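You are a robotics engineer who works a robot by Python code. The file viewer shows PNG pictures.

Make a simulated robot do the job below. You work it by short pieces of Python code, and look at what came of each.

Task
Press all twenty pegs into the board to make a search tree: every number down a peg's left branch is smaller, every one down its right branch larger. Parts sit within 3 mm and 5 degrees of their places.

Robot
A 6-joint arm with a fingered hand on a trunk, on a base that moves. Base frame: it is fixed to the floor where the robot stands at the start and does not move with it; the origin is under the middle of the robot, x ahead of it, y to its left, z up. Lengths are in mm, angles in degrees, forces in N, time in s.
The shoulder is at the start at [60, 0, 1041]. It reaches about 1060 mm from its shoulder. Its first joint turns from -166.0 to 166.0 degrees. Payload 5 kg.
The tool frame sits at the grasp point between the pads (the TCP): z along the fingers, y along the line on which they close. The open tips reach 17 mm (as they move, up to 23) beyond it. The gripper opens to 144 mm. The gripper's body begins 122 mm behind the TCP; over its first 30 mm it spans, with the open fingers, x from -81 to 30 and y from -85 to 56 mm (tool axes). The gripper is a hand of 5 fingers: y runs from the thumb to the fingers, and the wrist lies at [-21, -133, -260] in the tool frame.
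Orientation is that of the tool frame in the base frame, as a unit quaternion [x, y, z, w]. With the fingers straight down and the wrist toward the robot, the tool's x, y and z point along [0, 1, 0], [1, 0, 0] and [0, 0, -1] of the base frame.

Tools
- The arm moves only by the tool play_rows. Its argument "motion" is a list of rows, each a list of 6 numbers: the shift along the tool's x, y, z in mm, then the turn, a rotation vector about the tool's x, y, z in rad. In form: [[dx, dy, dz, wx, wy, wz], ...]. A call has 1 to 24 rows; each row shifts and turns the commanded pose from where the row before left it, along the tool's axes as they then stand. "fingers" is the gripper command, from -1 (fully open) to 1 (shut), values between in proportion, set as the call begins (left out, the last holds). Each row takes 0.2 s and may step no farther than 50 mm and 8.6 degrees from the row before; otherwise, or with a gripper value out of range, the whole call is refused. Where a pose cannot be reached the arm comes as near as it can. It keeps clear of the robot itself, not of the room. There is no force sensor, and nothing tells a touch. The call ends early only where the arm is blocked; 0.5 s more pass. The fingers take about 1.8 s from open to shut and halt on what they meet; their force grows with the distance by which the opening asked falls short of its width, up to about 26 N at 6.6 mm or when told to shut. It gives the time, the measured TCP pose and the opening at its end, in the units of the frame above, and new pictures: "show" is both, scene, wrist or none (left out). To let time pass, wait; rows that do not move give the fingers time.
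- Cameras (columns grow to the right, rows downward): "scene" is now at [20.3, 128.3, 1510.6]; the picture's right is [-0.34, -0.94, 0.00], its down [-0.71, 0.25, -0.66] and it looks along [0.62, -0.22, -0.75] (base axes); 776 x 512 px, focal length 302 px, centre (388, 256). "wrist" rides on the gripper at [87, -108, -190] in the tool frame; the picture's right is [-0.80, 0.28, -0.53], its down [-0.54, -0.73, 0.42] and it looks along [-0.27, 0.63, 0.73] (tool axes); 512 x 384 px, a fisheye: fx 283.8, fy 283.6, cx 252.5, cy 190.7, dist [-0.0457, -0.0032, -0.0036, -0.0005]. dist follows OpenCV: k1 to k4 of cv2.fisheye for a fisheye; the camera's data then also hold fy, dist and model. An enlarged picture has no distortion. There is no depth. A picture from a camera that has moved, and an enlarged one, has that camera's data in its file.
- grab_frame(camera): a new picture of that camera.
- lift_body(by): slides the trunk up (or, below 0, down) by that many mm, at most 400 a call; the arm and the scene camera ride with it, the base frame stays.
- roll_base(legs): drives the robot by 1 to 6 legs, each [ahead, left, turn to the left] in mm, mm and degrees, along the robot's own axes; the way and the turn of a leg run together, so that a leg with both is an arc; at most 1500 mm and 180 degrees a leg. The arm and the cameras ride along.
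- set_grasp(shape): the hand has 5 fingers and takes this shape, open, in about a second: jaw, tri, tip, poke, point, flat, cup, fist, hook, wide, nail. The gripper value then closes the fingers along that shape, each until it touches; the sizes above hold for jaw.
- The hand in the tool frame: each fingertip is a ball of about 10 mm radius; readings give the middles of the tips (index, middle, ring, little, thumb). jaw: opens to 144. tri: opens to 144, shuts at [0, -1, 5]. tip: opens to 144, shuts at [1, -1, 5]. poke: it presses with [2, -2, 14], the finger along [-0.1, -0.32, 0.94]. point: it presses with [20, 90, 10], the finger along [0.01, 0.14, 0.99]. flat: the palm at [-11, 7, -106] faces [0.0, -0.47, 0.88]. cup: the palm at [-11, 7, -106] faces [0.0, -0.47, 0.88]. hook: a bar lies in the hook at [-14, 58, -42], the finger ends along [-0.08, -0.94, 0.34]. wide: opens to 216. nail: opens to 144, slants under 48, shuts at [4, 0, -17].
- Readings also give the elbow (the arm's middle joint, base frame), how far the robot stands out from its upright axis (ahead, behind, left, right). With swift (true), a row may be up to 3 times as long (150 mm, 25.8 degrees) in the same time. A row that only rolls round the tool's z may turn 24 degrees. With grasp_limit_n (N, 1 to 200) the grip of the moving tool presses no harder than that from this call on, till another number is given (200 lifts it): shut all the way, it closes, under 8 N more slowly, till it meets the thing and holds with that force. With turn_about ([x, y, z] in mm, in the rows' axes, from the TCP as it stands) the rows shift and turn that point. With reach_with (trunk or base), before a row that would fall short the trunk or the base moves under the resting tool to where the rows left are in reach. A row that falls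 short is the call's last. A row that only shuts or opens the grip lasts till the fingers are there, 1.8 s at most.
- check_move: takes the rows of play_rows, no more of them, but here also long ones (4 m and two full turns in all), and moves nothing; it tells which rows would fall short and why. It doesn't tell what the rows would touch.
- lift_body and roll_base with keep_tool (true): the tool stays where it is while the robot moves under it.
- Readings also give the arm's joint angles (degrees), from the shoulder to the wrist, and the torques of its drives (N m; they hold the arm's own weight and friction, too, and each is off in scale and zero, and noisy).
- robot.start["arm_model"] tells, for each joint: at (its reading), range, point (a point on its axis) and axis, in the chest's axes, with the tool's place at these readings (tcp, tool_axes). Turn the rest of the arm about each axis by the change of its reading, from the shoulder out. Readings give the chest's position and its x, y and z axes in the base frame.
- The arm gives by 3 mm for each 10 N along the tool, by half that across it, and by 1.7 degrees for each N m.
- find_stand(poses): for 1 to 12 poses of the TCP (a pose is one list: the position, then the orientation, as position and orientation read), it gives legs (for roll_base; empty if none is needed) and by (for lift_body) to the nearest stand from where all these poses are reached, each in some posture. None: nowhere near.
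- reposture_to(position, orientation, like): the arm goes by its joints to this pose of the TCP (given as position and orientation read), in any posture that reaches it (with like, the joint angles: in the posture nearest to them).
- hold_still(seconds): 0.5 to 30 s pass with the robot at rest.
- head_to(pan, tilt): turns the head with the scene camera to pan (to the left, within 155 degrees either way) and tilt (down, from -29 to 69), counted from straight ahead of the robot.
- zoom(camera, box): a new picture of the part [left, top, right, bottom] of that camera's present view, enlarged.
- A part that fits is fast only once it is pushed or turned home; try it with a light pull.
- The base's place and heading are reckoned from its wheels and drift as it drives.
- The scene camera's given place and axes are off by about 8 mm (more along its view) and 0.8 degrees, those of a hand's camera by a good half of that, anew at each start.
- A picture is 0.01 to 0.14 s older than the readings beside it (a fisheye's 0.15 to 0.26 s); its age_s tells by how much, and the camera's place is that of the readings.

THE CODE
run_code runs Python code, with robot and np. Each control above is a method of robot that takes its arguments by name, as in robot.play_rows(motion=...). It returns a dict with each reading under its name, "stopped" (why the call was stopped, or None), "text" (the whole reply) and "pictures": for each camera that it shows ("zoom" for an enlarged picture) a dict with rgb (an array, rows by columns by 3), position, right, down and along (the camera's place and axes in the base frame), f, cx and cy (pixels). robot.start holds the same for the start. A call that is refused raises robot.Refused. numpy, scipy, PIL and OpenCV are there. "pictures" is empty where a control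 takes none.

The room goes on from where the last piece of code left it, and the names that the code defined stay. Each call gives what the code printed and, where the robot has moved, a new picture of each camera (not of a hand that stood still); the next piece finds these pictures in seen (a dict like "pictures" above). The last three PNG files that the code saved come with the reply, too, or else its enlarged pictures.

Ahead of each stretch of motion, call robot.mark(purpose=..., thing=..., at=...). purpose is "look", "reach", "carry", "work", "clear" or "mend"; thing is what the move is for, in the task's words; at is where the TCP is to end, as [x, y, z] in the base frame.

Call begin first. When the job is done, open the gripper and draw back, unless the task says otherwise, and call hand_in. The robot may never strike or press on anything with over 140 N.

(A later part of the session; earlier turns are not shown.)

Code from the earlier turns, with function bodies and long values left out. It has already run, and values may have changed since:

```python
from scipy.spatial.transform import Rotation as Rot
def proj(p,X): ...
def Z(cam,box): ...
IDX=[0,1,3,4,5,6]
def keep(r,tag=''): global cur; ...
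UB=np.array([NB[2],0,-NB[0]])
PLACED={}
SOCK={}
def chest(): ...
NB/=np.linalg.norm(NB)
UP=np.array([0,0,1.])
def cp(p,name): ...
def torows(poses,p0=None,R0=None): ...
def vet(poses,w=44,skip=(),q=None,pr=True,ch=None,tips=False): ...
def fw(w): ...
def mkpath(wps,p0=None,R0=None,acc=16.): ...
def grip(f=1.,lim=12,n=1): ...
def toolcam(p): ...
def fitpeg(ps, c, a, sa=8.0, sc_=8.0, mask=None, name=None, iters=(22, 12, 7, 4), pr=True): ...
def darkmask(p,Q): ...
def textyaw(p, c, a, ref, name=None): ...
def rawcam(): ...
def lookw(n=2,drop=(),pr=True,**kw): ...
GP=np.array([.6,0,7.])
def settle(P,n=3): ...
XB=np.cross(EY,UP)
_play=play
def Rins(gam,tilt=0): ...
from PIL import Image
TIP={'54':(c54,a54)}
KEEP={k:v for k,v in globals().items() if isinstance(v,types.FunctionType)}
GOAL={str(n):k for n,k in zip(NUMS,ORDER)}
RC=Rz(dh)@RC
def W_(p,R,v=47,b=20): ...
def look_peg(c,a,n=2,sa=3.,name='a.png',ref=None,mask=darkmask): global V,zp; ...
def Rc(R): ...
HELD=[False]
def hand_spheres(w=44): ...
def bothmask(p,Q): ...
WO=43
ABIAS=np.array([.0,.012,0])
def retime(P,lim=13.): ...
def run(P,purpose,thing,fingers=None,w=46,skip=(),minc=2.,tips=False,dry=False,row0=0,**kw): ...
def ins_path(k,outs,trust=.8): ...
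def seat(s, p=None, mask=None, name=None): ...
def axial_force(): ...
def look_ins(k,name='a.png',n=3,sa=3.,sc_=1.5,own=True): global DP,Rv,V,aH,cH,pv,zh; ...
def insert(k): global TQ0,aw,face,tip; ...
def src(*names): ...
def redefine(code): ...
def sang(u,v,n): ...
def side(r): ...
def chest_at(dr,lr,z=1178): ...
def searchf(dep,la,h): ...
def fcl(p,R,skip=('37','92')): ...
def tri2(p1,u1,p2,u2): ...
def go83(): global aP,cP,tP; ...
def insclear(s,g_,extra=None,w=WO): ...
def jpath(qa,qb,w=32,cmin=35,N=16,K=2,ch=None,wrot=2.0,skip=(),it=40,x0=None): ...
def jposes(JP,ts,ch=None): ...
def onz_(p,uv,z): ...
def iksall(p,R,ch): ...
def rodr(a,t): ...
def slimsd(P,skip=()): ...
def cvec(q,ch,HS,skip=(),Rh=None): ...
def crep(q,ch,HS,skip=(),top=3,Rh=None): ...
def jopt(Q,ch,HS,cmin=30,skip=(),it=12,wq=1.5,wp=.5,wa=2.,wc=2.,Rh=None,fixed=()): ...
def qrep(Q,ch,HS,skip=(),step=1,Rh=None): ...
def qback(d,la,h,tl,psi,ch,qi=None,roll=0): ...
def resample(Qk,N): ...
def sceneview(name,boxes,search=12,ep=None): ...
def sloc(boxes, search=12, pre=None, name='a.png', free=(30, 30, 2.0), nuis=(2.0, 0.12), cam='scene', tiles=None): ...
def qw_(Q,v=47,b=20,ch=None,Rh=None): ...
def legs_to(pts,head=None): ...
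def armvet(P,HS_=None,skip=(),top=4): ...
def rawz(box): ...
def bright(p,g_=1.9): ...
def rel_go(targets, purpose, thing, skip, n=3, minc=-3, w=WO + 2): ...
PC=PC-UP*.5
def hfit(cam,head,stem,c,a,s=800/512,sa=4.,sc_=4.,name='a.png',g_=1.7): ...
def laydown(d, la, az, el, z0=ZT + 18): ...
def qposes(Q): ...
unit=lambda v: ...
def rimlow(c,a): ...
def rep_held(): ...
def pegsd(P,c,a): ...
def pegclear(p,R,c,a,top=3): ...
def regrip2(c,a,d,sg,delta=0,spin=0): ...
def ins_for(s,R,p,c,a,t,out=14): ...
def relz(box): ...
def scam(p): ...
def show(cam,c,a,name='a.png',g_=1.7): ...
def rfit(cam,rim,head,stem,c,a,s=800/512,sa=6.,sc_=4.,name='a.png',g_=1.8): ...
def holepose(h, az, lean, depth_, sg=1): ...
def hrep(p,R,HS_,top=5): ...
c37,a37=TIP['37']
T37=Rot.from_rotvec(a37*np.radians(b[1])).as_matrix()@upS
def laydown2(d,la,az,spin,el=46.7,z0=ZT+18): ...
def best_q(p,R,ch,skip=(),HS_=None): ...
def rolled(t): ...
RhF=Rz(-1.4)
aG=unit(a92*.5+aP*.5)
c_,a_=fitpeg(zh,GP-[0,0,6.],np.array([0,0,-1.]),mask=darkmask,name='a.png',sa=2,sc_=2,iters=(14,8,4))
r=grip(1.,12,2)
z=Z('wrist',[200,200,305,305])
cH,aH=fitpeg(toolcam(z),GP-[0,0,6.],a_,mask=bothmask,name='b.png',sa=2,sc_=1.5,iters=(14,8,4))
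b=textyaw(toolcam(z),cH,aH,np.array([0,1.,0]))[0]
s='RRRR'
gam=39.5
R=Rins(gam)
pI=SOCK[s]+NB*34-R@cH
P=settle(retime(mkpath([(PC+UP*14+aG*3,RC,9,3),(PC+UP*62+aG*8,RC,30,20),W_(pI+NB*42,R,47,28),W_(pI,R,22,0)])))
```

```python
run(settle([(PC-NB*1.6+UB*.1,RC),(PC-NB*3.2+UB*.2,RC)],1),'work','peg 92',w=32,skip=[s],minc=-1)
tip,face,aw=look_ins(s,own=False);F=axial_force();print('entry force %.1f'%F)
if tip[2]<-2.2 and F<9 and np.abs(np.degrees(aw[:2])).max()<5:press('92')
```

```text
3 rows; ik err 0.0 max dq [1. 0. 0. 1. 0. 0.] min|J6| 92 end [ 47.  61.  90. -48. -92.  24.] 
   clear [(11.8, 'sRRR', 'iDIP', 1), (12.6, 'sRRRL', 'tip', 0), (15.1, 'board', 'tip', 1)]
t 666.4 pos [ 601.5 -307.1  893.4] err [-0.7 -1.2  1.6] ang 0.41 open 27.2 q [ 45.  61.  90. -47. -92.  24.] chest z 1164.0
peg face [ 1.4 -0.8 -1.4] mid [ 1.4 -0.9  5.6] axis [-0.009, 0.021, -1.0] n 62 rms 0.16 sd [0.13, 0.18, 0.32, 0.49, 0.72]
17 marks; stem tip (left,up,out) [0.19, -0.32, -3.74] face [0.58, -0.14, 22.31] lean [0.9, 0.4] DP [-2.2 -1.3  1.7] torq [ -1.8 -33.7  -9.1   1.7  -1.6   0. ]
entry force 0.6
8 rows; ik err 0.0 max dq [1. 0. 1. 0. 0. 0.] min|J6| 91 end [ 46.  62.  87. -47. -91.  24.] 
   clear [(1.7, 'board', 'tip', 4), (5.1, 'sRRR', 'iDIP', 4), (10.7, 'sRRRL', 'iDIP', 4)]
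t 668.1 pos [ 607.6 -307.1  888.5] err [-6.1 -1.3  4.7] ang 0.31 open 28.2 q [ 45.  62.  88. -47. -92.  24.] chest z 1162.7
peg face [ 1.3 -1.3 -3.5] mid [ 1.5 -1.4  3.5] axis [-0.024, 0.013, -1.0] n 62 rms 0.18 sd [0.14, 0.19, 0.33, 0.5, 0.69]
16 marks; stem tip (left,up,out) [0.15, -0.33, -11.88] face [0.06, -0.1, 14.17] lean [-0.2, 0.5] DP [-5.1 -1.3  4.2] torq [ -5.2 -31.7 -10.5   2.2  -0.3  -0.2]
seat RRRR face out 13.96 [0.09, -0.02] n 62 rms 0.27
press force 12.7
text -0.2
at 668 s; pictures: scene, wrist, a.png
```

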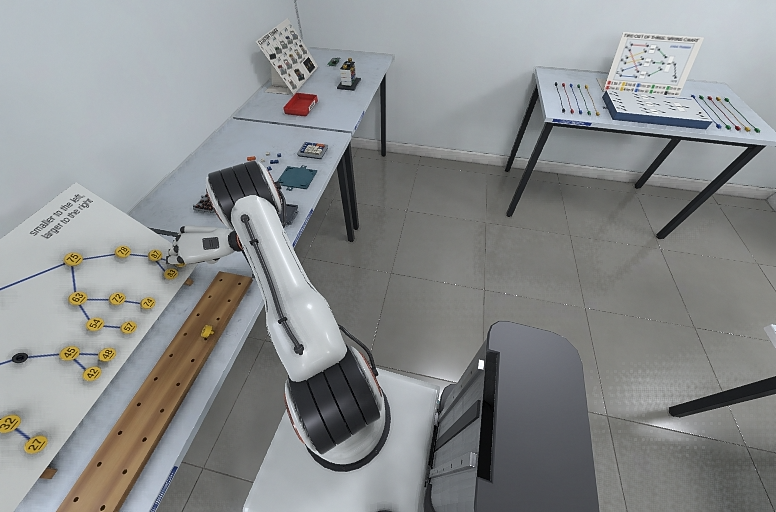

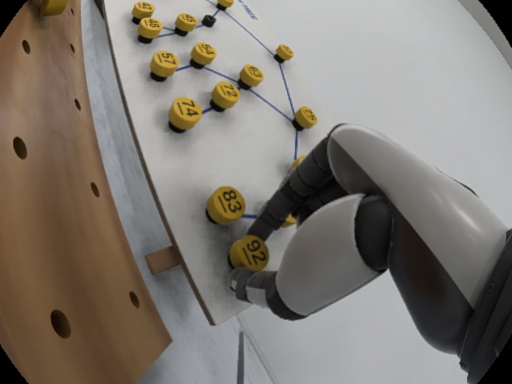

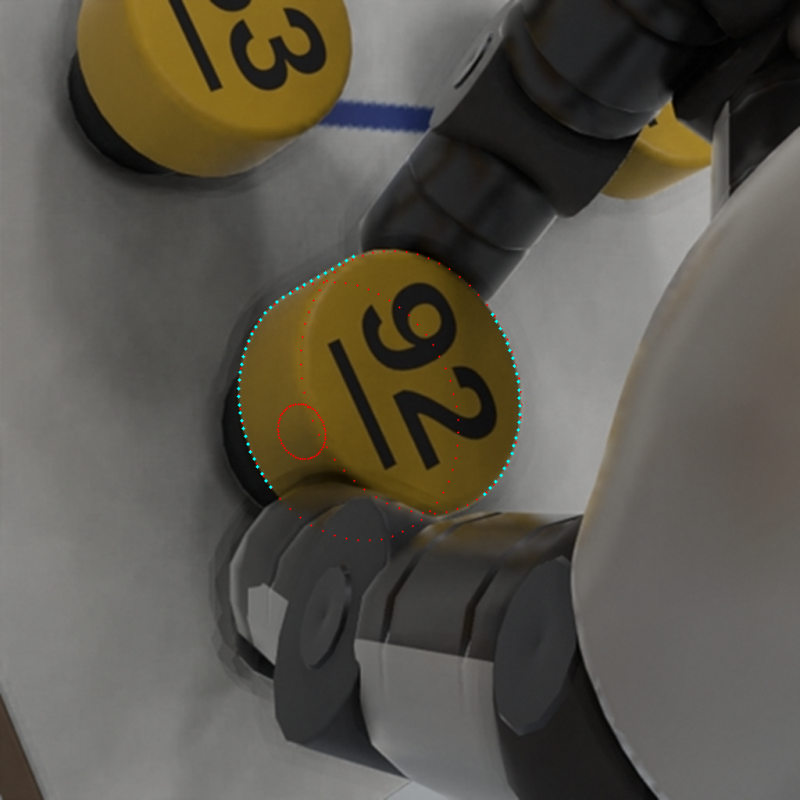

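```python
HELD[0]=False;CHF=chest().copy()
def qF(p,R,qi):return fastik(RhF.T@(p-CHF)+CHF,RhF.T@R,CHF,qi)
def repF(p,R,qi,sk):
    q,e=qF(p,R,qi);return q[IDX].round().astype(int).tolist(),round(e,1),[c for c in allclear(p,R,q,CHF,46,skip=sk,top=6,head=-1.4) if c[2] not in('tip','nail') or c[1][0]=='s'][:3]
for sg,qg,qi_ in((-1,[19,69,0,55,-120,-123,107],[5,32,0,96,-116,-47,-16]),(1,[-1,43,0,98,154,-77,-61],[-4,45,0,118,35,-94,58])):
    for dl in(10,15,20):
        p_,R_=regrip2(c37,a37,6,sg,dl);pi_,Ri_=ins_for('LR',R_,p_,c37,a37,T37)
        print(sg,dl,'grip',repF(p_,R_,qg,['37']),'\n     hover',repF(p_-R_[:,2]*24,R_,qg,['37']),'\n     ins',repF(pi_,Ri_,qi_,['LR']))
print(ABIAS);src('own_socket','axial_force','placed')
```

```text
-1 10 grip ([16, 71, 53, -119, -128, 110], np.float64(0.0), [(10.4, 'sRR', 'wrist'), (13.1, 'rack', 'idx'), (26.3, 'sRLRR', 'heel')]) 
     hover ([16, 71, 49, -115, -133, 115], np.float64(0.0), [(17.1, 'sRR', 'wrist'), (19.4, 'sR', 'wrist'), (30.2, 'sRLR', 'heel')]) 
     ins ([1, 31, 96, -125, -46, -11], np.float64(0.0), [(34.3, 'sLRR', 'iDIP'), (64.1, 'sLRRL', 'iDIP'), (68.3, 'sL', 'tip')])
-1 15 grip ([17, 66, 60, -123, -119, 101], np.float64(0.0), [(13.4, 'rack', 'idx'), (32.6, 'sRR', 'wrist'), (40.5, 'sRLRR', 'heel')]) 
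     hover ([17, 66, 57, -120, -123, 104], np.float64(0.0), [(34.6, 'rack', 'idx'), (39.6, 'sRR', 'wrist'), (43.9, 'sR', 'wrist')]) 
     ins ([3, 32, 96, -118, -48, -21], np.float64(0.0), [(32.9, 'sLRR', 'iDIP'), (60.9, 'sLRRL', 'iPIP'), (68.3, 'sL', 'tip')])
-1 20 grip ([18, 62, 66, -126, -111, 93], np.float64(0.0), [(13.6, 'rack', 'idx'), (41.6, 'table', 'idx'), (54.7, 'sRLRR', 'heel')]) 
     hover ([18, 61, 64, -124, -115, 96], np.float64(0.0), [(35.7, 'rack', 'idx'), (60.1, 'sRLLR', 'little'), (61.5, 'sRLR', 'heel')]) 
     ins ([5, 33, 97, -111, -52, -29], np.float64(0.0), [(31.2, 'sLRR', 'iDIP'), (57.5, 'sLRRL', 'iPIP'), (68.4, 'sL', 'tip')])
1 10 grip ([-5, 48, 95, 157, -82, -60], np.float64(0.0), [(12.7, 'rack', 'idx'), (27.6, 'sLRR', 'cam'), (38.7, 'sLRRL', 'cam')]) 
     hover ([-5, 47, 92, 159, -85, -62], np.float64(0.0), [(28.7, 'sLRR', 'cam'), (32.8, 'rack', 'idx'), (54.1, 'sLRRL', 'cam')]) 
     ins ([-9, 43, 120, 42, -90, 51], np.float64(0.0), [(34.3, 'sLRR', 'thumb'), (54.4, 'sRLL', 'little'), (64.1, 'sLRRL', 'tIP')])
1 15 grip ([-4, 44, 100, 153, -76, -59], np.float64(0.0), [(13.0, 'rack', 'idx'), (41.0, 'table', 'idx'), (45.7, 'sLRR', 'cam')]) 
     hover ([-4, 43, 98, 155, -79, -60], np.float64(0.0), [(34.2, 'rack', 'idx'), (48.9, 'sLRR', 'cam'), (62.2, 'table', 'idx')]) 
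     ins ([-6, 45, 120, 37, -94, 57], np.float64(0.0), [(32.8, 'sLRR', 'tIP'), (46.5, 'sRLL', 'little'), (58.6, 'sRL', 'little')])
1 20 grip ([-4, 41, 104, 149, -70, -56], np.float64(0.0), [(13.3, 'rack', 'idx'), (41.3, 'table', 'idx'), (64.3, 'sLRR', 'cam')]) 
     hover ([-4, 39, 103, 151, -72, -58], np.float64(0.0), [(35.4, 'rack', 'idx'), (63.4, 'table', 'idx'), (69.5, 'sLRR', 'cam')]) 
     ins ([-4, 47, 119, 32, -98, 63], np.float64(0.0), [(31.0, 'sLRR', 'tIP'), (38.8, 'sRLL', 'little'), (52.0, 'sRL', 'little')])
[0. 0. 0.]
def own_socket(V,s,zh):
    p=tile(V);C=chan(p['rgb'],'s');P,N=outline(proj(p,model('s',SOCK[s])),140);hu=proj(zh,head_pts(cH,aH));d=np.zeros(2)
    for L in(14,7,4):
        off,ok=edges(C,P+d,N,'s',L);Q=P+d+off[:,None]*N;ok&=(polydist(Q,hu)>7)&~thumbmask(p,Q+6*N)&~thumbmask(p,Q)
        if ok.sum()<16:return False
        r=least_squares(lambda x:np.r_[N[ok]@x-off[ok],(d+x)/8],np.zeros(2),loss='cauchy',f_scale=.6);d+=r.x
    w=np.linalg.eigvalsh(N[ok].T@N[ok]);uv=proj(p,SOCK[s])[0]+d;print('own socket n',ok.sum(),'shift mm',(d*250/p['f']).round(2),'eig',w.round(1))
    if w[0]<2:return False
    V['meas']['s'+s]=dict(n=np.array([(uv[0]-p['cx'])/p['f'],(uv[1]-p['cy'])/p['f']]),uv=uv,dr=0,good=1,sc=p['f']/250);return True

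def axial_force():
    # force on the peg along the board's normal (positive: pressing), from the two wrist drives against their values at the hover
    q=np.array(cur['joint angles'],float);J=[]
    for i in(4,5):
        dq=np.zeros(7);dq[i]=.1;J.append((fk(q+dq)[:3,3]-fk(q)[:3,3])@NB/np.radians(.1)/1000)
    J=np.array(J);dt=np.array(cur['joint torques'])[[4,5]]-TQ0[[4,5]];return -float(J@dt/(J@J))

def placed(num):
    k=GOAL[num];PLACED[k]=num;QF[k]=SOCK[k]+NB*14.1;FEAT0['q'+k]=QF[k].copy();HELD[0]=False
at 668 s; pictures: none, as the robot has not moved
```

```python
mark('clear','peg 92',PC+NB*9);_play([(PC+NB*3.5,RC),(PC+NB*6.5,RC),(PC+NB*9.5,RC)],fw(WO))
assert cur['opening']>38
HSO=hand_spheres(44);DL=17
p37,R37=regrip2(c37,a37,6.5,-1,DL);ph=p37-R37[:,2]*24;p2=ph-R37[:,2]*25+UP*12-XB*10
q2,e=qF(p2,R37,[17,66,0,57,-120,-123,104]);DP=np.array([0,-1.5,1.5]);p1=PC+NB*40;q1,e1=qF(p1+DP,RC,cur['joint angles'])
Qx=jopt(resample([q1,q2],10),CHF,HSO,cmin=45,it=8,Rh=RhF);qrep(Qx,CHF,HSO,Rh=RhF)
W=[(p1,RC,30,15)]+qw_(Qx[2:-2:2],47,22,Rh=RhF)+[W_(p2,R37,40,18),W_(ph,R37,20,0)]
cm=robot.check_move(motion=torows([(w[0],w[1]) for w in W]));print(cm['text'][:100])
if 'every row' in cm['text']:
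    P=settle(retime(mkpath(W)));run(P,'reach','peg 37',w=WO+2,skip=['RRRR'],minc=3)
    cP,aP,tP=look_peg(c37,a37,n=3);print(dlh(cP-7*aP),np.degrees(np.arccos(aP[2])),sang(XB,aP,UP))
```

```text
t 669.2 pos [ 607.6 -306.8  889. ] err [ 1.6 -0.7 -0.3] ang 0.33 open 42.5 q [ 45.  61.  89. -47. -92.  24.] chest z 1164.3
[-33.0, -618.0, 110.0] tilt 56 [47.0, 56.0, 95.0, -49.0, -94.0, 24.0] [(21, 'pegs', 'tip'), (49, 'board', 'tip'), (64, 'gusR', 'tip')]
[-45.0, -594.0, 108.0] tilt 52 [48.0, 57.0, 91.0, -57.0, -97.0, 33.0] [(29, 'pegs', 'tip'), (57, 'board', 'tip'), (62, 'rack', 'tip')]
[-58.0, -571.0, 106.0] tilt 48 [47.0, 57.0, 87.0, -66.0, -99.0, 42.0] [(39, 'pegs', 'tip'), (57, 'rack', 'tip'), (65, 'board', 'tip')]
[-72.0, -549.0, 104.0] tilt 43 [45.0, 58.0, 82.0, -74.0, -102.0, 50.0] [(51, 'pegs', 'tip'), (54, 'rack', 'tip'), (72, 'table', 'tip')]
[-87.0, -528.0, 102.0] tilt 36 [43.0, 58.0, 78.0, -82.0, -105.0, 59.0] [(53, 'rack', 'tip'), (64, 'pegs', 'tip'), (71, 'table', 'tip')]
[-102.0, -507.0, 99.0] tilt 29 [39.0, 58.0, 73.0, -90.0, -109.0, 68.0] [(53, 'rack', 'tip'), (71, 'table', 'tip'), (77, 'pegs', 'tip')]
[-117.0, -488.0, 97.0] tilt 21 [35.0, 58.0, 69.0, -97.0, -112.0, 77.0] [(53, 'rack', 'tip'), (68, 't37', 'tip'), (71, 'table', 'tip')]
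[-132.0, -470.0, 95.0] tilt 16 [30.0, 58.0, 66.0, -105.0, -115.0, 86.0] [(52, 't37', 'tip'), (54, 'rack', 'tip'), (72, 'pegs', 'little')]
[-147.0, -452.0, 93.0] tilt 18 [23.0, 59.0, 64.0, -112.0, -119.0, 94.0] [(42, 't37', 'tip'), (57, 'rack', 'tip'), (70, 'pegs', 'little')]
[-160.0, -436.0, 92.0] tilt 26 [17.0, 60.0, 62.0, -120.0, -123.0, 103.0] [(36, 't37', 'tip'), (60, 'rack', 'tip'), (65, 'pegs', 'wrist')]
every row is in reach
fingertips at the last pose, as now bent (base frame): [[440.0, -100.0, 856.0]
21 rows; ik err 0.0 max dq [3. 3. 4. 7. 3. 8.] min|J6| 92 end [  19.   64.   61. -122. -119.  100.] 
   clear [(11.9, 't37', 'tip', 17), (13.6, 'sRRR', 'tip', 0), (14.7, 'sRRRL', 'tip', 0), (25.1, 'board', 'tip', 0)]
t 673.6 pos [ 444.8 -132.6  860.8] err [-0.1 -1.1  0.5] ang 0.22 open 45.0 q [  17.   64.   61. -122. -119.  100.] chest z 1165.0
pnp 9 rms 0.23 [-1.58, -0.09, 0.69, -0.02, -0.08, -0.46] sd [0.3, 0.17, 0.33, 0.04, 0.06, 0.02]
vis [ 444.6 -133.   861.1] DP [-0.2 -1.5  0.8] dR [0.21, -0.06, -0.46] ['hb8', 'hf8', 'hf9', 'hb1', 'hf1', 'qLLR', 'qLLRL', 'qLLL', 'qRLRR']
peg face [ 435.6 -135.7  839.6] mid [ 431.  -137.2  834.5] axis [0.656, 0.203, 0.727] n 94 rms 0.24 sd [0.09, 0.16, 0.37, 0.38, 0.36]
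text vs tool y [   8.6 -152.1   15.5]
[-172.9, -440.9, 34.4] 43.387221100455065 15.215298464750353
at 674 s; pictures: scene, wrist, a.png
```

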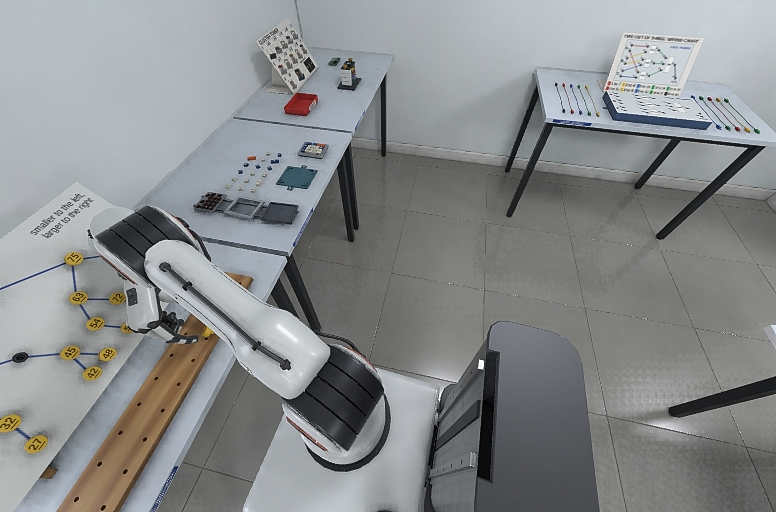

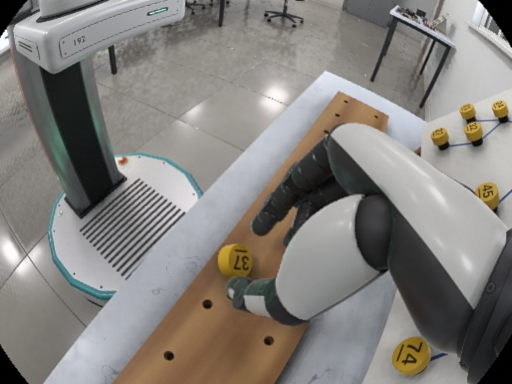

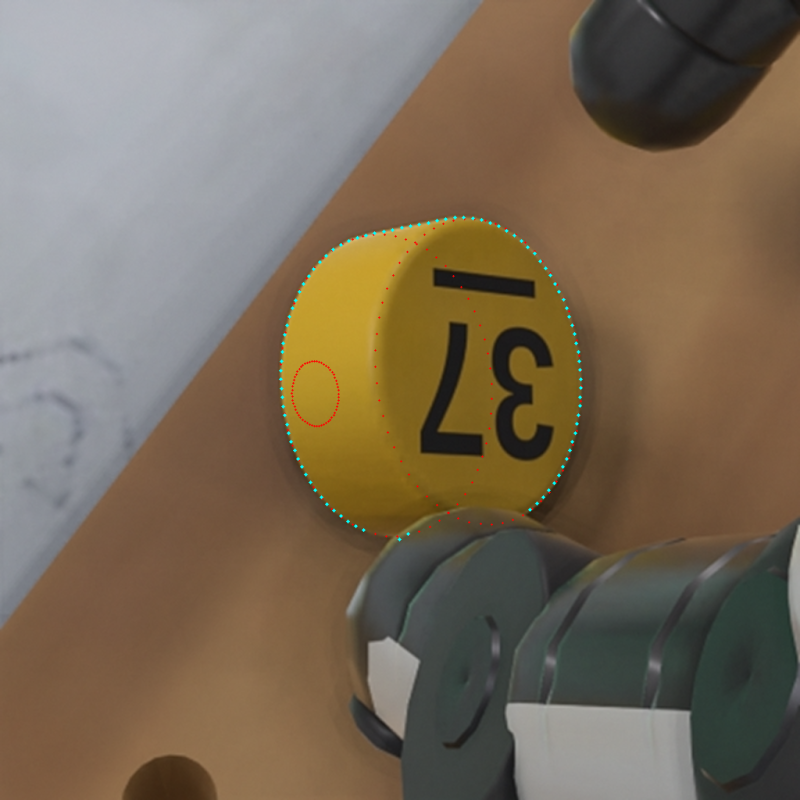

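```python
pG,RG=regrip2(cP,aP,6.5,-1,DL);cN,aN=RG.T@(cP-pG),RG.T@aP;print(cN,aN.round(3).tolist())
P=settle(mkpath([(pG-RG[:,2]*9-DP,Rc(RG),10,3),(pG+RG[:,2]*.8-DP,Rc(RG),6,0)]),2);run(P,'reach','peg 37',skip=['37'],minc=-.5,w=WO+2)
zh=toolcam(Z('wrist',[200,200,305,305]));c_,a_=fitpeg(zh,cN,aN,mask=darkmask,name='a.png',sa=2,sc_=2,iters=(14,8,4));off=(c_-5*a_)-(cN-5*aN);print('off',off.round(1))
if np.linalg.norm(off[:2])<2.2 and -2<off[2]<1.8:
    r=grip(1.,12,2);print(r['fingertips'][0][1]-r['fingertips'][4][1])
    z=Z('wrist',[200,200,305,305]);cH,aH=fitpeg(toolcam(z),c_,a_,mask=bothmask,name='b.png',sa=2,sc_=1.5,iters=(14,8,4))
    b=textyaw(toolcam(z),cH,aH,np.array([0,1.,0]))[0];print('text',b)
```

```text
[-1.3  0.   0.8] [-0.292, 0.0, -0.956]
6 rows; ik err 0.0 max dq [1. 1. 0. 1. 1. 1.] min|J6| 116 end [  18.   65.   62. -125. -116.   97.] 
   clear [(12.9, 'rack', 'idx', 3), (30.9, 'table', 'idx', 3), (38.6, 'sRR', 'wrist', 3)]
t 674.8 pos [ 436.  -134.7  837.7] err [ 1.3 -0.2 -1.6] ang 0.31 open 45.0 q [  17.   65.   62. -125. -116.   97.] chest z 1165.0
peg face [-0.8 -0.3 -0.3] mid [ 1.2 -0.3  6.4] axis [-0.29, -0.002, -0.957] n 91 rms 0.23 sd [0.13, 0.17, 0.3, 0.31, 0.39]
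off [ 0.5 -0.3 -1.1]
t 676.3 open 28.2 tips [0.6, 22.8, 5.0] [0.0, -24.1, 3.8] err [ 0.5 -1.6  0.4] None
46.900000000000006
peg face [ 0.   0.5 -0.7] mid [2.  0.3 6. ] axis [-0.281, 0.031, -0.959] n 64 rms 0.15 sd [0.18, 0.25, 0.43, 0.42, 0.47]
text (np.float64(8.446451663054425), np.float64(-154.82477686430954), np.float64(15.584238386719612))
at 676 s; pictures: scene, wrist, a.png, b.png
```

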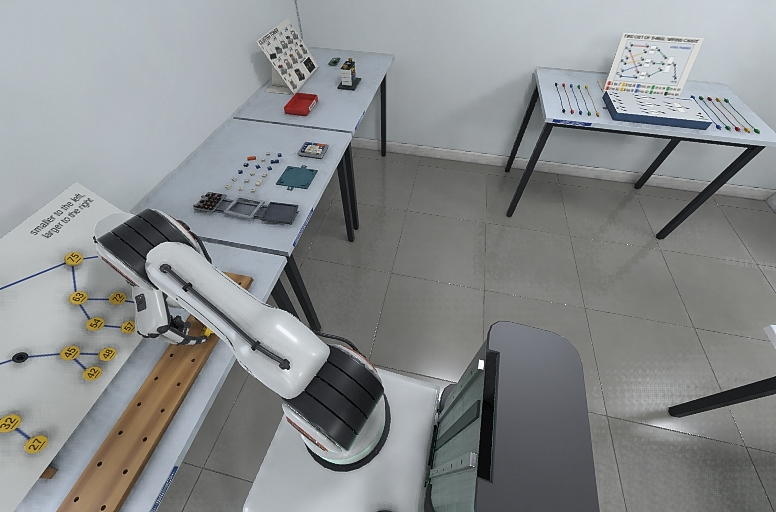

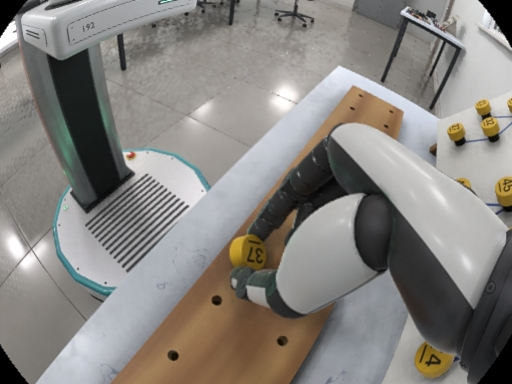

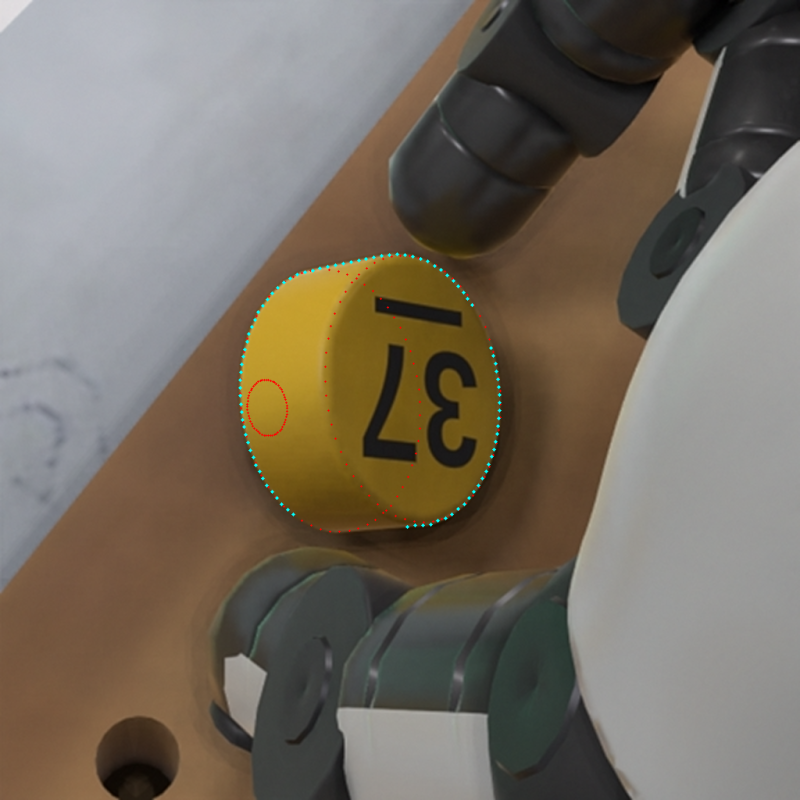

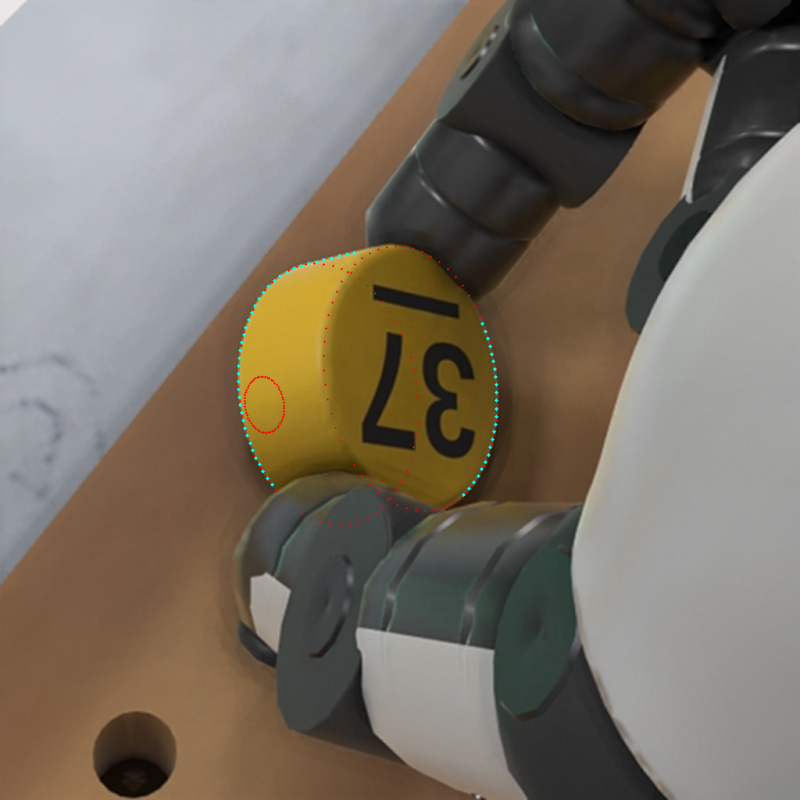

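```python
TIP.pop('37');HELD[0]=True;s='LR';HSH=hand_spheres(32);ANOM=aH.copy()
yv=unit(np.array([0,1.,0])-aH*aH[1]);tH=Rot.from_rotvec(aH*np.radians(b[1])).as_matrix()@yv
R=np.array([NB,UB,np.cross(NB,UB)]).T@np.array([aH,tH,np.cross(aH,tH)]);pI=SOCK[s]+NB*34-R@cH
redefine('''
def ins_path(k,outs,trust=.8):
    at=unit(aH*trust+ANOM*(1-trust));R=align(Rv,at,NB);tipT=cH-7*aH-19.05*at
    return [(SOCK[k]+NB*o-R@tipT-DP,Rc(R)) for o in outs]
''')
if 'ins_path' in KEEP:KEEP['ins_path']=ins_path
DP=np.array([.5,-1.,1.]);p1=PC+UP*50-XB*5
q1,e=qF(p1+DP,RC,cur['joint angles']);q2,e2=qF(pI+NB*42,R,[3,32,0,96,-118,-48,-21])
Qx=jopt(resample([q1,q2],10),CHF,HSH,cmin=45,it=8,Rh=RhF);qrep(Qx,CHF,HSH,Rh=RhF)
W=[(PC+UP*14,RC,9,3),(p1,RC,30,18)]+qw_(Qx[2:-2:2],47,22,Rh=RhF)+[W_(pI+NB*40,R,45,24),W_(pI,R,22,0)]
cm=robot.check_move(motion=torows([(w[0],w[1]) for w in W]));print(cm['text'][:100])
if 'every row' in cm['text']:
    P=settle(retime(mkpath(W)));run(P,'carry','peg 37',w=32,minc=5,row0=3)
    tip,face,aw=look_ins(s);TQ0=np.array(cur['joint torques'])
```

```text
[-176.0, -441.0, 86.0] tilt 27 [17.0, 59.0, 65.0, -123.0, -120.0, 100.0] [(53, 'rack', 'peg'), (70, 'pegs', 'wrist'), (71, 'table', 'peg')]
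[-152.0, -420.0, 99.0] tilt 16 [16.0, 54.0, 70.0, -123.0, -114.0, 87.0] [(64, 'rack', 'peg'), (82, 'table', 'peg'), (85, 'pegs', 'little')]
[-128.0, -398.0, 113.0] tilt 5 [15.0, 49.0, 75.0, -123.0, -107.0, 74.0] [(76, 'rack', 'peg'), (93, 'pegs', 'little'), (94, 'table', 'peg')]
[-104.0, -377.0, 127.0] tilt 6 [14.0, 44.0, 79.0, -123.0, -100.0, 61.0] [(79, 'pegs', 'tip'), (89, 'rack', 'peg'), (101, 'pegs', 'little')]
[-81.0, -356.0, 142.0] tilt 16 [13.0, 40.0, 84.0, -123.0, -93.0, 48.0] [(68, 'pegs', 'tip'), (96, 'board', 'tip'), (104, 'rack', 'peg')]
[-58.0, -335.0, 158.0] tilt 26 [12.0, 36.0, 89.0, -122.0, -85.0, 34.0] [(59, 'pegs', 'tip'), (87, 'board', 'tip'), (117, 'pegs', 'little')]
[-36.0, -315.0, 174.0] tilt 36 [11.0, 32.0, 93.0, -122.0, -77.0, 21.0] [(51, 'pegs', 'tip'), (79, 'board', 'tip'), (115, 'pegs', 'mid')]
[-15.0, -294.0, 191.0] tilt 45 [9.0, 29.0, 97.0, -121.0, -69.0, 8.0] [(46, 'pegs', 'tip'), (74, 'board', 'tip'), (108, 'pegs', 'mid')]
[4.0, -274.0, 209.0] tilt 54 [7.0, 26.0, 100.0, -121.0, -61.0, -6.0] [(41, 'pegs', 'peg'), (69, 'board', 'peg'), (101, 'pegs', 'mid')]
[23.0, -254.0, 227.0] tilt 62 [4.0, 23.0, 104.0, -120.0, -52.0, -19.0] [(36, 'pegs', 'peg'), (64, 'board', 'peg'), (93, 'pegs', 'mid')]
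every row is in reach
fingertips at the last pose, as now bent (base frame): [[645.0, 74.0, 985.0], 
19 rows; ik err 0.0 max dq [1. 4. 3. 1. 6. 9.] min|J6| 52 end [   5.   30.   98. -120.  -52.  -20.] 
   clear [(8.0, 'sLR', 'peg', 15), (22.0, 'board', 'peg', 15), (39.2, 'sLRR', 'iDIP', 15), (54.5, 'sRLL', 'tip', 8)]
t 681.7 pos [ 652.5   56.7 1003.7] err [ 2.6 -1.  -0.2] ang 0.18 open 29.2 q [   4.   30.   97. -119.  -52.  -20.] chest z 1164.3
peg face [ 0.2  1.3 -0.8] mid [2.2 1.  5.9] axis [-0.281, 0.036, -0.959] n 65 rms 0.18 sd [0.17, 0.23, 0.4, 0.41, 0.47]
own socket n 67 shift mm [ 0.3 -0.1] eig [29. 38.]
17 marks; stem tip (left,up,out) [0.48, -0.0, 5.95] face [0.52, -0.15, 32.0] lean [0.1, -0.3] DP [ 2.5 -0.6  0.3] torq [  0.3 -29.  -13.6   1.6   0.2  -0. ]
at 682 s; pictures: scene, wrist, a.png
```

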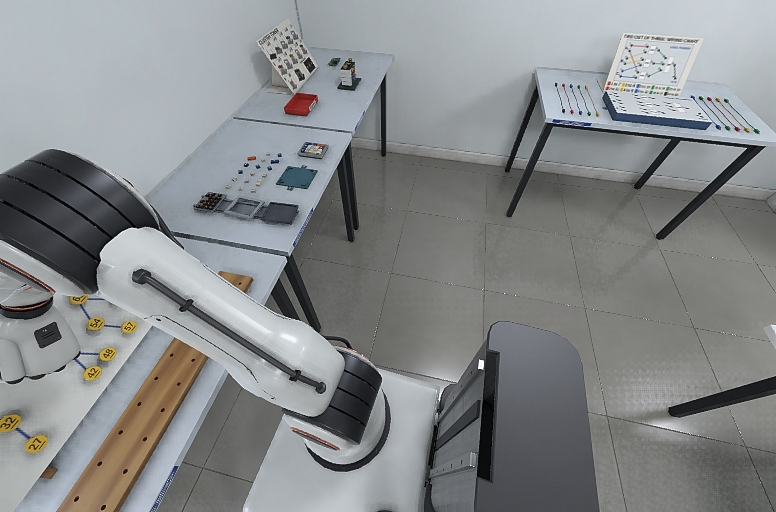

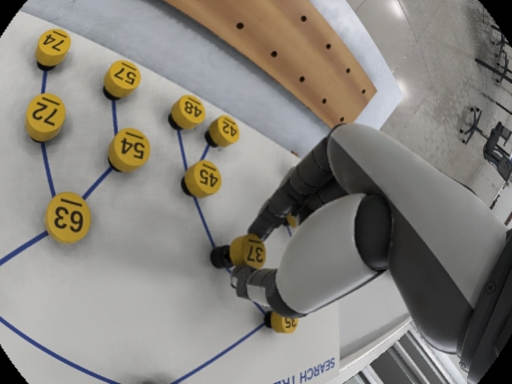

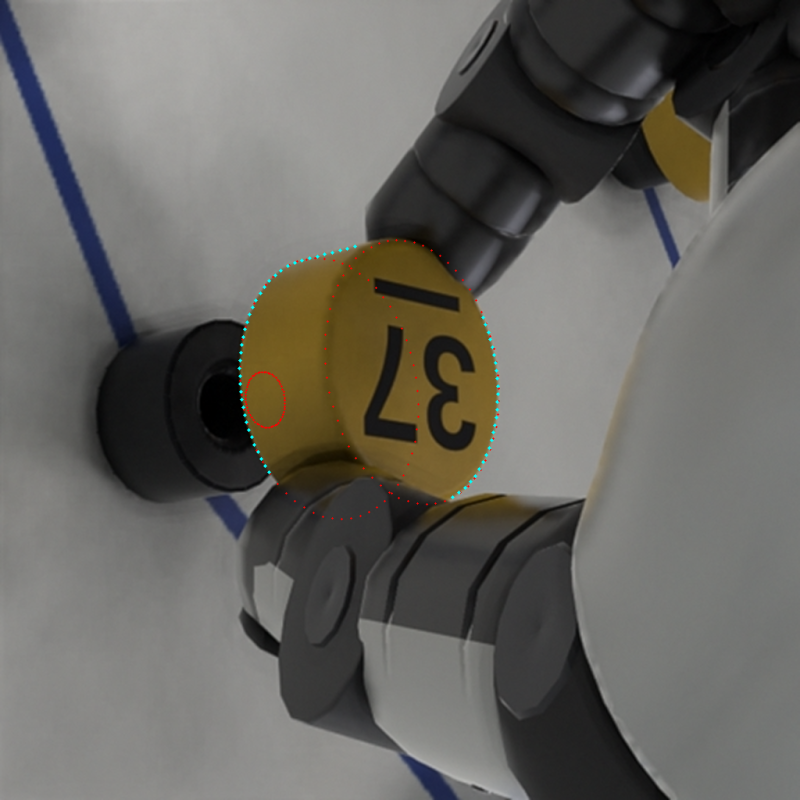

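```python
insert('37')
```

```text
5 rows; ik err 0.0 max dq [1. 1. 1. 1. 1. 1.] min|J6| 52 end [   5.   32.   95. -120.  -52.  -19.] 
   clear [(15.0, 'board', 'tip', 3), (34.6, 'sLRR', 'iDIP', 3), (64.6, 'sL', 'tip', 2)]
t 682.8 pos [659.9  57.2 999.4] err [ 1.3 -0.3  1.4] ang 0.21 open 29.6 q [   4.   31.   96. -120.  -52.  -19.] chest z 1164.3
peg face [ 0.3  1.7 -0.9] mid [2.2 1.5 5.9] axis [-0.269, 0.029, -0.963] n 67 rms 0.35 sd [0.16, 0.22, 0.39, 0.4, 0.5]
16 marks; stem tip (left,up,out) [-0.25, 0.13, -1.75] face [-0.61, 0.06, 24.29] lean [-0.8, -0.1] DP [ 0.6 -1.4  2.3] torq [ -0.1 -30.1 -14.2   1.6   0.6  -0. ]
entry force 3.7
8 rows; ik err 0.0 max dq [2. 1. 1. 0. 0. 0.] min|J6| 52 end [   5.   34.   93. -120.  -52.  -19.] 
   clear [(1.7, 'board', 'tip', 4), (30.6, 'sLRR', 'iDIP', 4), (60.4, 'sLRRL', 'iPIP', 4), (64.9, 'sL', 'tip', 1)]
t 684.4 pos [667.7  56.7 993.1] err [-4.  -1.6  4.3] ang 0.29 open 30.4 q [   4.   33.   94. -120.  -52.  -19.] chest z 1163.3
peg face [-0.6  1.5 -2.1] mid [1.4 1.3 4.6] axis [-0.283, 0.037, -0.958] n 58 rms 0.19 sd [0.19, 0.25, 0.43, 0.43, 0.48]
16 marks; stem tip (left,up,out) [-0.18, 0.09, -11.84] face [-0.17, -0.02, 14.21] lean [0.0, -0.2] DP [-3.3 -1.7  4.5] torq [  0.4 -27.2 -14.1   1.7   2.2   0.1]
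seat LR face out 14.08 [-0.03, -0.02] n 60 rms 0.21
press force 15.1
text 0.7
at 684 s; pictures: scene, wrist, a.png
```

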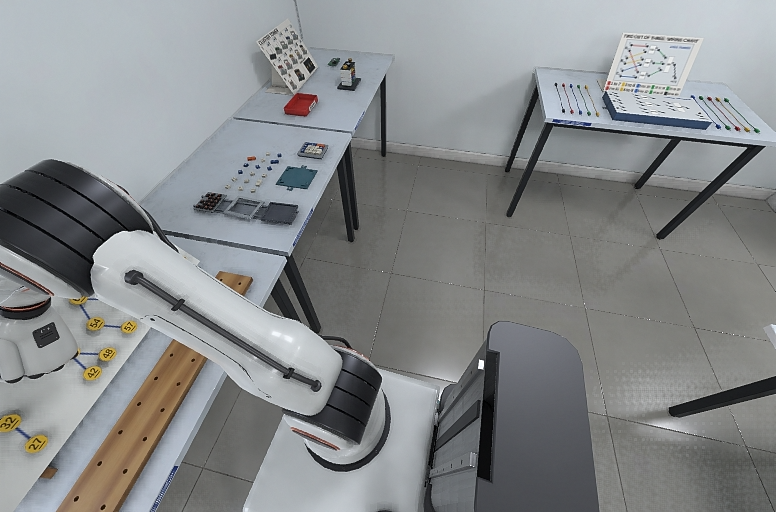

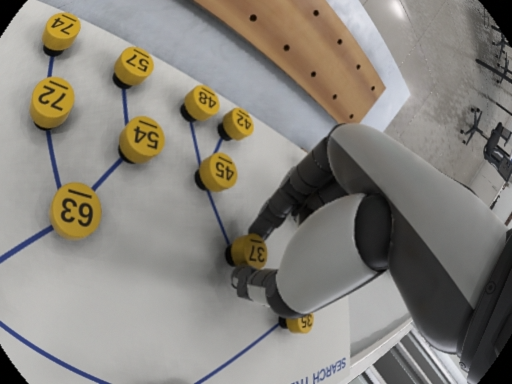

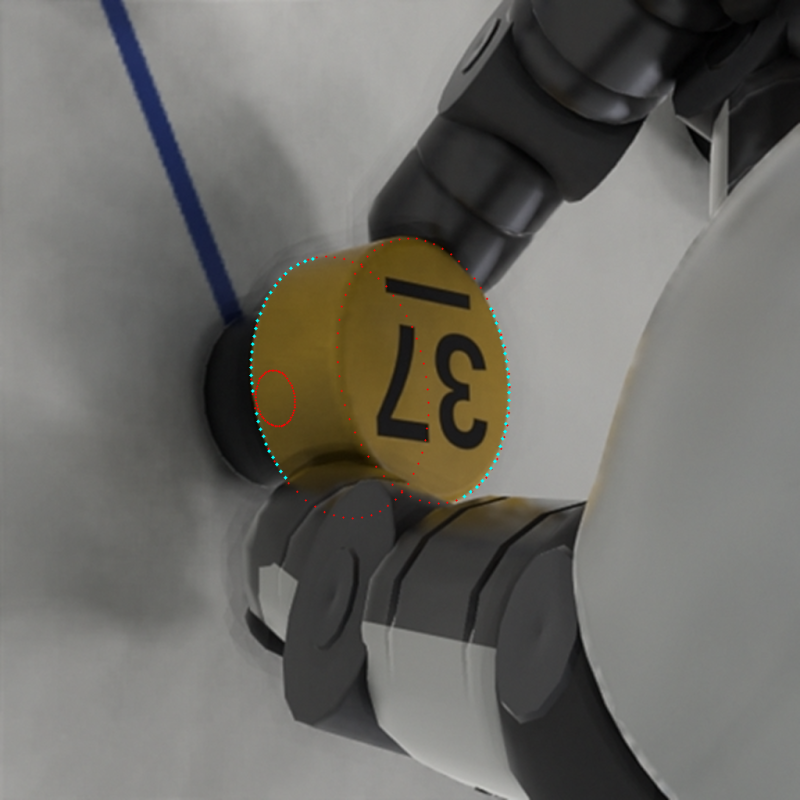

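```python
mark('clear','peg 37',PC+NB*9);_play([(PC+NB*3,RC),(PC+NB*6,RC),(PC+NB*9.5,RC)],fw(WO))
assert cur['opening']>38
HSO=hand_spheres(60);DP=np.array([1.,-1,1.]);p1=PC+NB*50
pE=D3(-190,-470,290);qE,e=qF(pE,RC,cur['joint angles']);print(qE[IDX].round(),e,crep(qE,CHF,HSO,Rh=RhF))
W=[(p1,RC,30,20),W_(pE,RC,47,0)]
cm=robot.check_move(motion=torows([(w[0],w[1]) for w in W]));print(cm['text'][:100])
if 'every row' in cm['text']:
    P=retime(mkpath(W));run(P[:3],'clear','peg 37',w=46,skip=['LR'],minc=3,dry=True);mark('clear','peg 37',P[-1][0]);vet([(p+DP,R) for p,R in P],w=46,skip=['LR'])
    _play(P[:3]);_play(P[3:],-1.)
    r=keep(robot.head_to(pan=-15,tilt=47))
```

```text
t 685.5 pos [663.9  56.6 994.2] err [-0.  -1.4 -0.1] ang 0.35 open 42.2 q [   4.   32.   95. -120.  -52.  -20.] chest z 1164.8
[  39.    3.  120. -119.  -79.  -33.] 0.0043160679159249754 [(230, 'rack', 'nail'), (246, 'rack', 'iPIP'), (247, 'table', 'iDIP')]
every row is in reach
fingertips at the last pose, as now bent (base frame): [[407.0, -149.0, 1065.0
3 rows; ik err 0.0 max dq [2. 4. 4. 0. 1. 1.] min|J6| 52 end [   8.   22.  105. -119.  -54.  -21.] 
   clear [(24.3, 'board', 'tip', 0), (37.9, 'sLRR', 'iDIP', 0), (65.7, 'sL', 'tip', 0), (91.3, 'sLRRL', 'tip', 2)]
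11 rows; ik err 0.0 max dq [5. 4. 4. 1. 4. 2.] min|J6| 52 end [  41.    4.  120. -119.  -79.  -33.] 
   clear [(24.3, 'board', 'tip', 0), (37.9, 'sLRR', 'iDIP', 0), (65.7, 'sL', 'tip', 0), (91.3, 'sLRRL', 'tip', 2)]
t 686.6 pos [ 610.6   41.1 1028. ] err [3.5 1.4 0.1] ang 0.40 open 44.9 q [   6.   23.  105. -119.  -53.  -21.] chest z 1164.8
t 689.2 pos [ 413.2 -166.  1091.3] err [-0.7 -0.2  2.2] ang 0.21 open 135.0 q [  39.    3.  120. -119.  -79.  -33.] chest z 1163.4
at 691 s; pictures: scene, wrist
```

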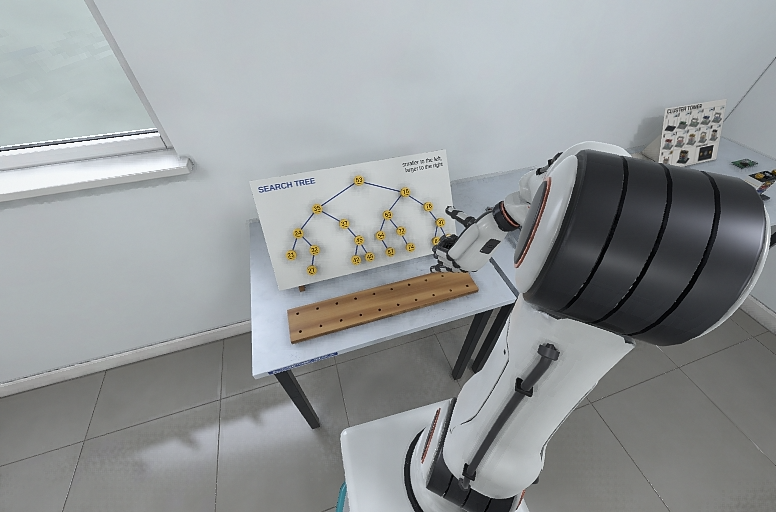

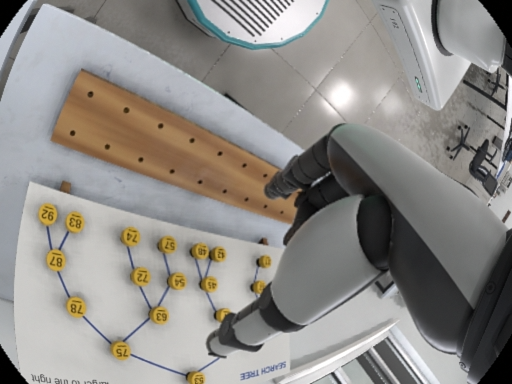

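```python
z=Z('scene',[270,160,465,288]);Image.fromarray(z['rgb']).resize((1552,1024),Image.LANCZOS).save('a.png')
V=lookw(3,first=((25,185,125,285),));w1=cp(Z('wrist',[20,170,250,384]),V['name']);Image.fromarray(np.rot90(w1['rgb'],2).copy()).resize((1000,int(1000*w1['rgb'].shape[0]/w1['rgb'].shape[1]))).save('b.png')
def chk(k):
    n=int(PLACED[k]);key='' if k=='T' else k
    return all((int(v)<n if j[len(key)]=='L' else int(v)>n) for j,v in PLACED.items() if j!='T' and j!=k and j.startswith(key))
print(len(PLACED),all(chk(k) for k in PLACED),PLACED)
for s_ in PLACED:
    uv=proj(rawcam(),SOCK[s_]+NB*7)[0]
    if 22<uv[0]<235 and uv[1]<362 and s_ not in('LR','L','LL','LLL','LLR','LLRL'):
        p=zat(SOCK[s_]+NB*7,20);print(PLACED[s_],'view %.0f'%np.degrees(np.arccos(unit(p['position']-SOCK[s_])@NB)),end=' ')
        try:seat(s_,p);print('    text %.1f'%textyaw(p,SOCK[s_]+NB*14.1,NB,UB)[0][1])
        except Exception as e:print(e)
```

```text
pnp 29 rms 0.46 [2.66, 0.21, 1.82, 0.1, 0.08, 0.06] sd [0.31, 0.24, 0.33, 0.03, 0.04, 0.02]
vis [ 414.  -167.6 1091.9] DP [ 0.1 -1.8  2.8] dR [0.35, -0.1, -0.14] ['qRRR', 'qRRRL', 'qRRRR', 'hb3', 'hb4', 'hf4', 'hb5', 'hf5', 'hb6', 'hf6', 'hb7', 'hf7', 'hb8', 'hf8', 'qLLRL', 'qRLRR', 'qRLLR', 'qLRRR', 'qLRRL', 'qRLL', 'qRLR', 'qR', 'qT', 'qRL', 'qLRR', 'hb9', 'hf9', 'hb10', 'hf10']
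20 True {'RLL': '54', 'RLR': '72', 'R': '75', 'T': '53', 'RRR': '87', 'RL': '63', 'LRR': '45', 'LLR': '32', 'LL': '24', 'LLRL': '27', 'L': '35', 'LLL': '21', 'RR': '78', 'RRRL': '83', 'RLRR': '74', 'RLLR': '57', 'LRRR': '48', 'LRRL': '42', 'RRRR': '92', 'LR': '37'}
54 view 33 seat RLL face out 14.00 [-0.01, 0.03] n 80 rms 0.73
    text 4.1
72 view 26 seat RLR face out 14.12 [-0.0, 0.1] n 84 rms 0.48
    text 0.7
75 view 23 seat R face out 14.89 [-0.36, -0.12] n 84 rms 0.62
    text 2.0
87 view 9 seat RRR face out 12.86 [-0.02, -0.03] n 102 rms 0.69
    text 1.0
63 view 29 seat RL face out 14.14 [-0.05, 0.08] n 81 rms 0.45
    text 1.4
45 view 39 seat LRR face out 14.07 [0.03, 0.14] n 85 rms 0.69
    text -0.7
78 view 12 seat RR face out 14.88 [-0.25, -0.06] n 105 rms 1.20
    text 1.4
83 view 17 seat RRRL face out 14.42 [-0.15, 0.05] n 105 rms 0.63
    text 0.3
74 view 26 seat RLRR face out 14.04 [-0.04, 0.04] n 91 rms 0.63
    text -0.6
57 view 32 seat RLLR face out 14.03 [0.0, -0.0] n 82 rms 0.55
    text -0.1
48 view 38 seat LRRR face out 14.10 [0.02, 0.04] n 68 rms 0.50
    text 1.0
42 view 42 seat LRRL face out 14.04 [0.07, 0.09] n 84 rms 0.50
    text 0.3
92 view 14 seat RRRR face out 14.04 [-0.07, -0.06] n 101 rms 0.65
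    text -0.3
at 701 s; pictures: a.png, b.png
```

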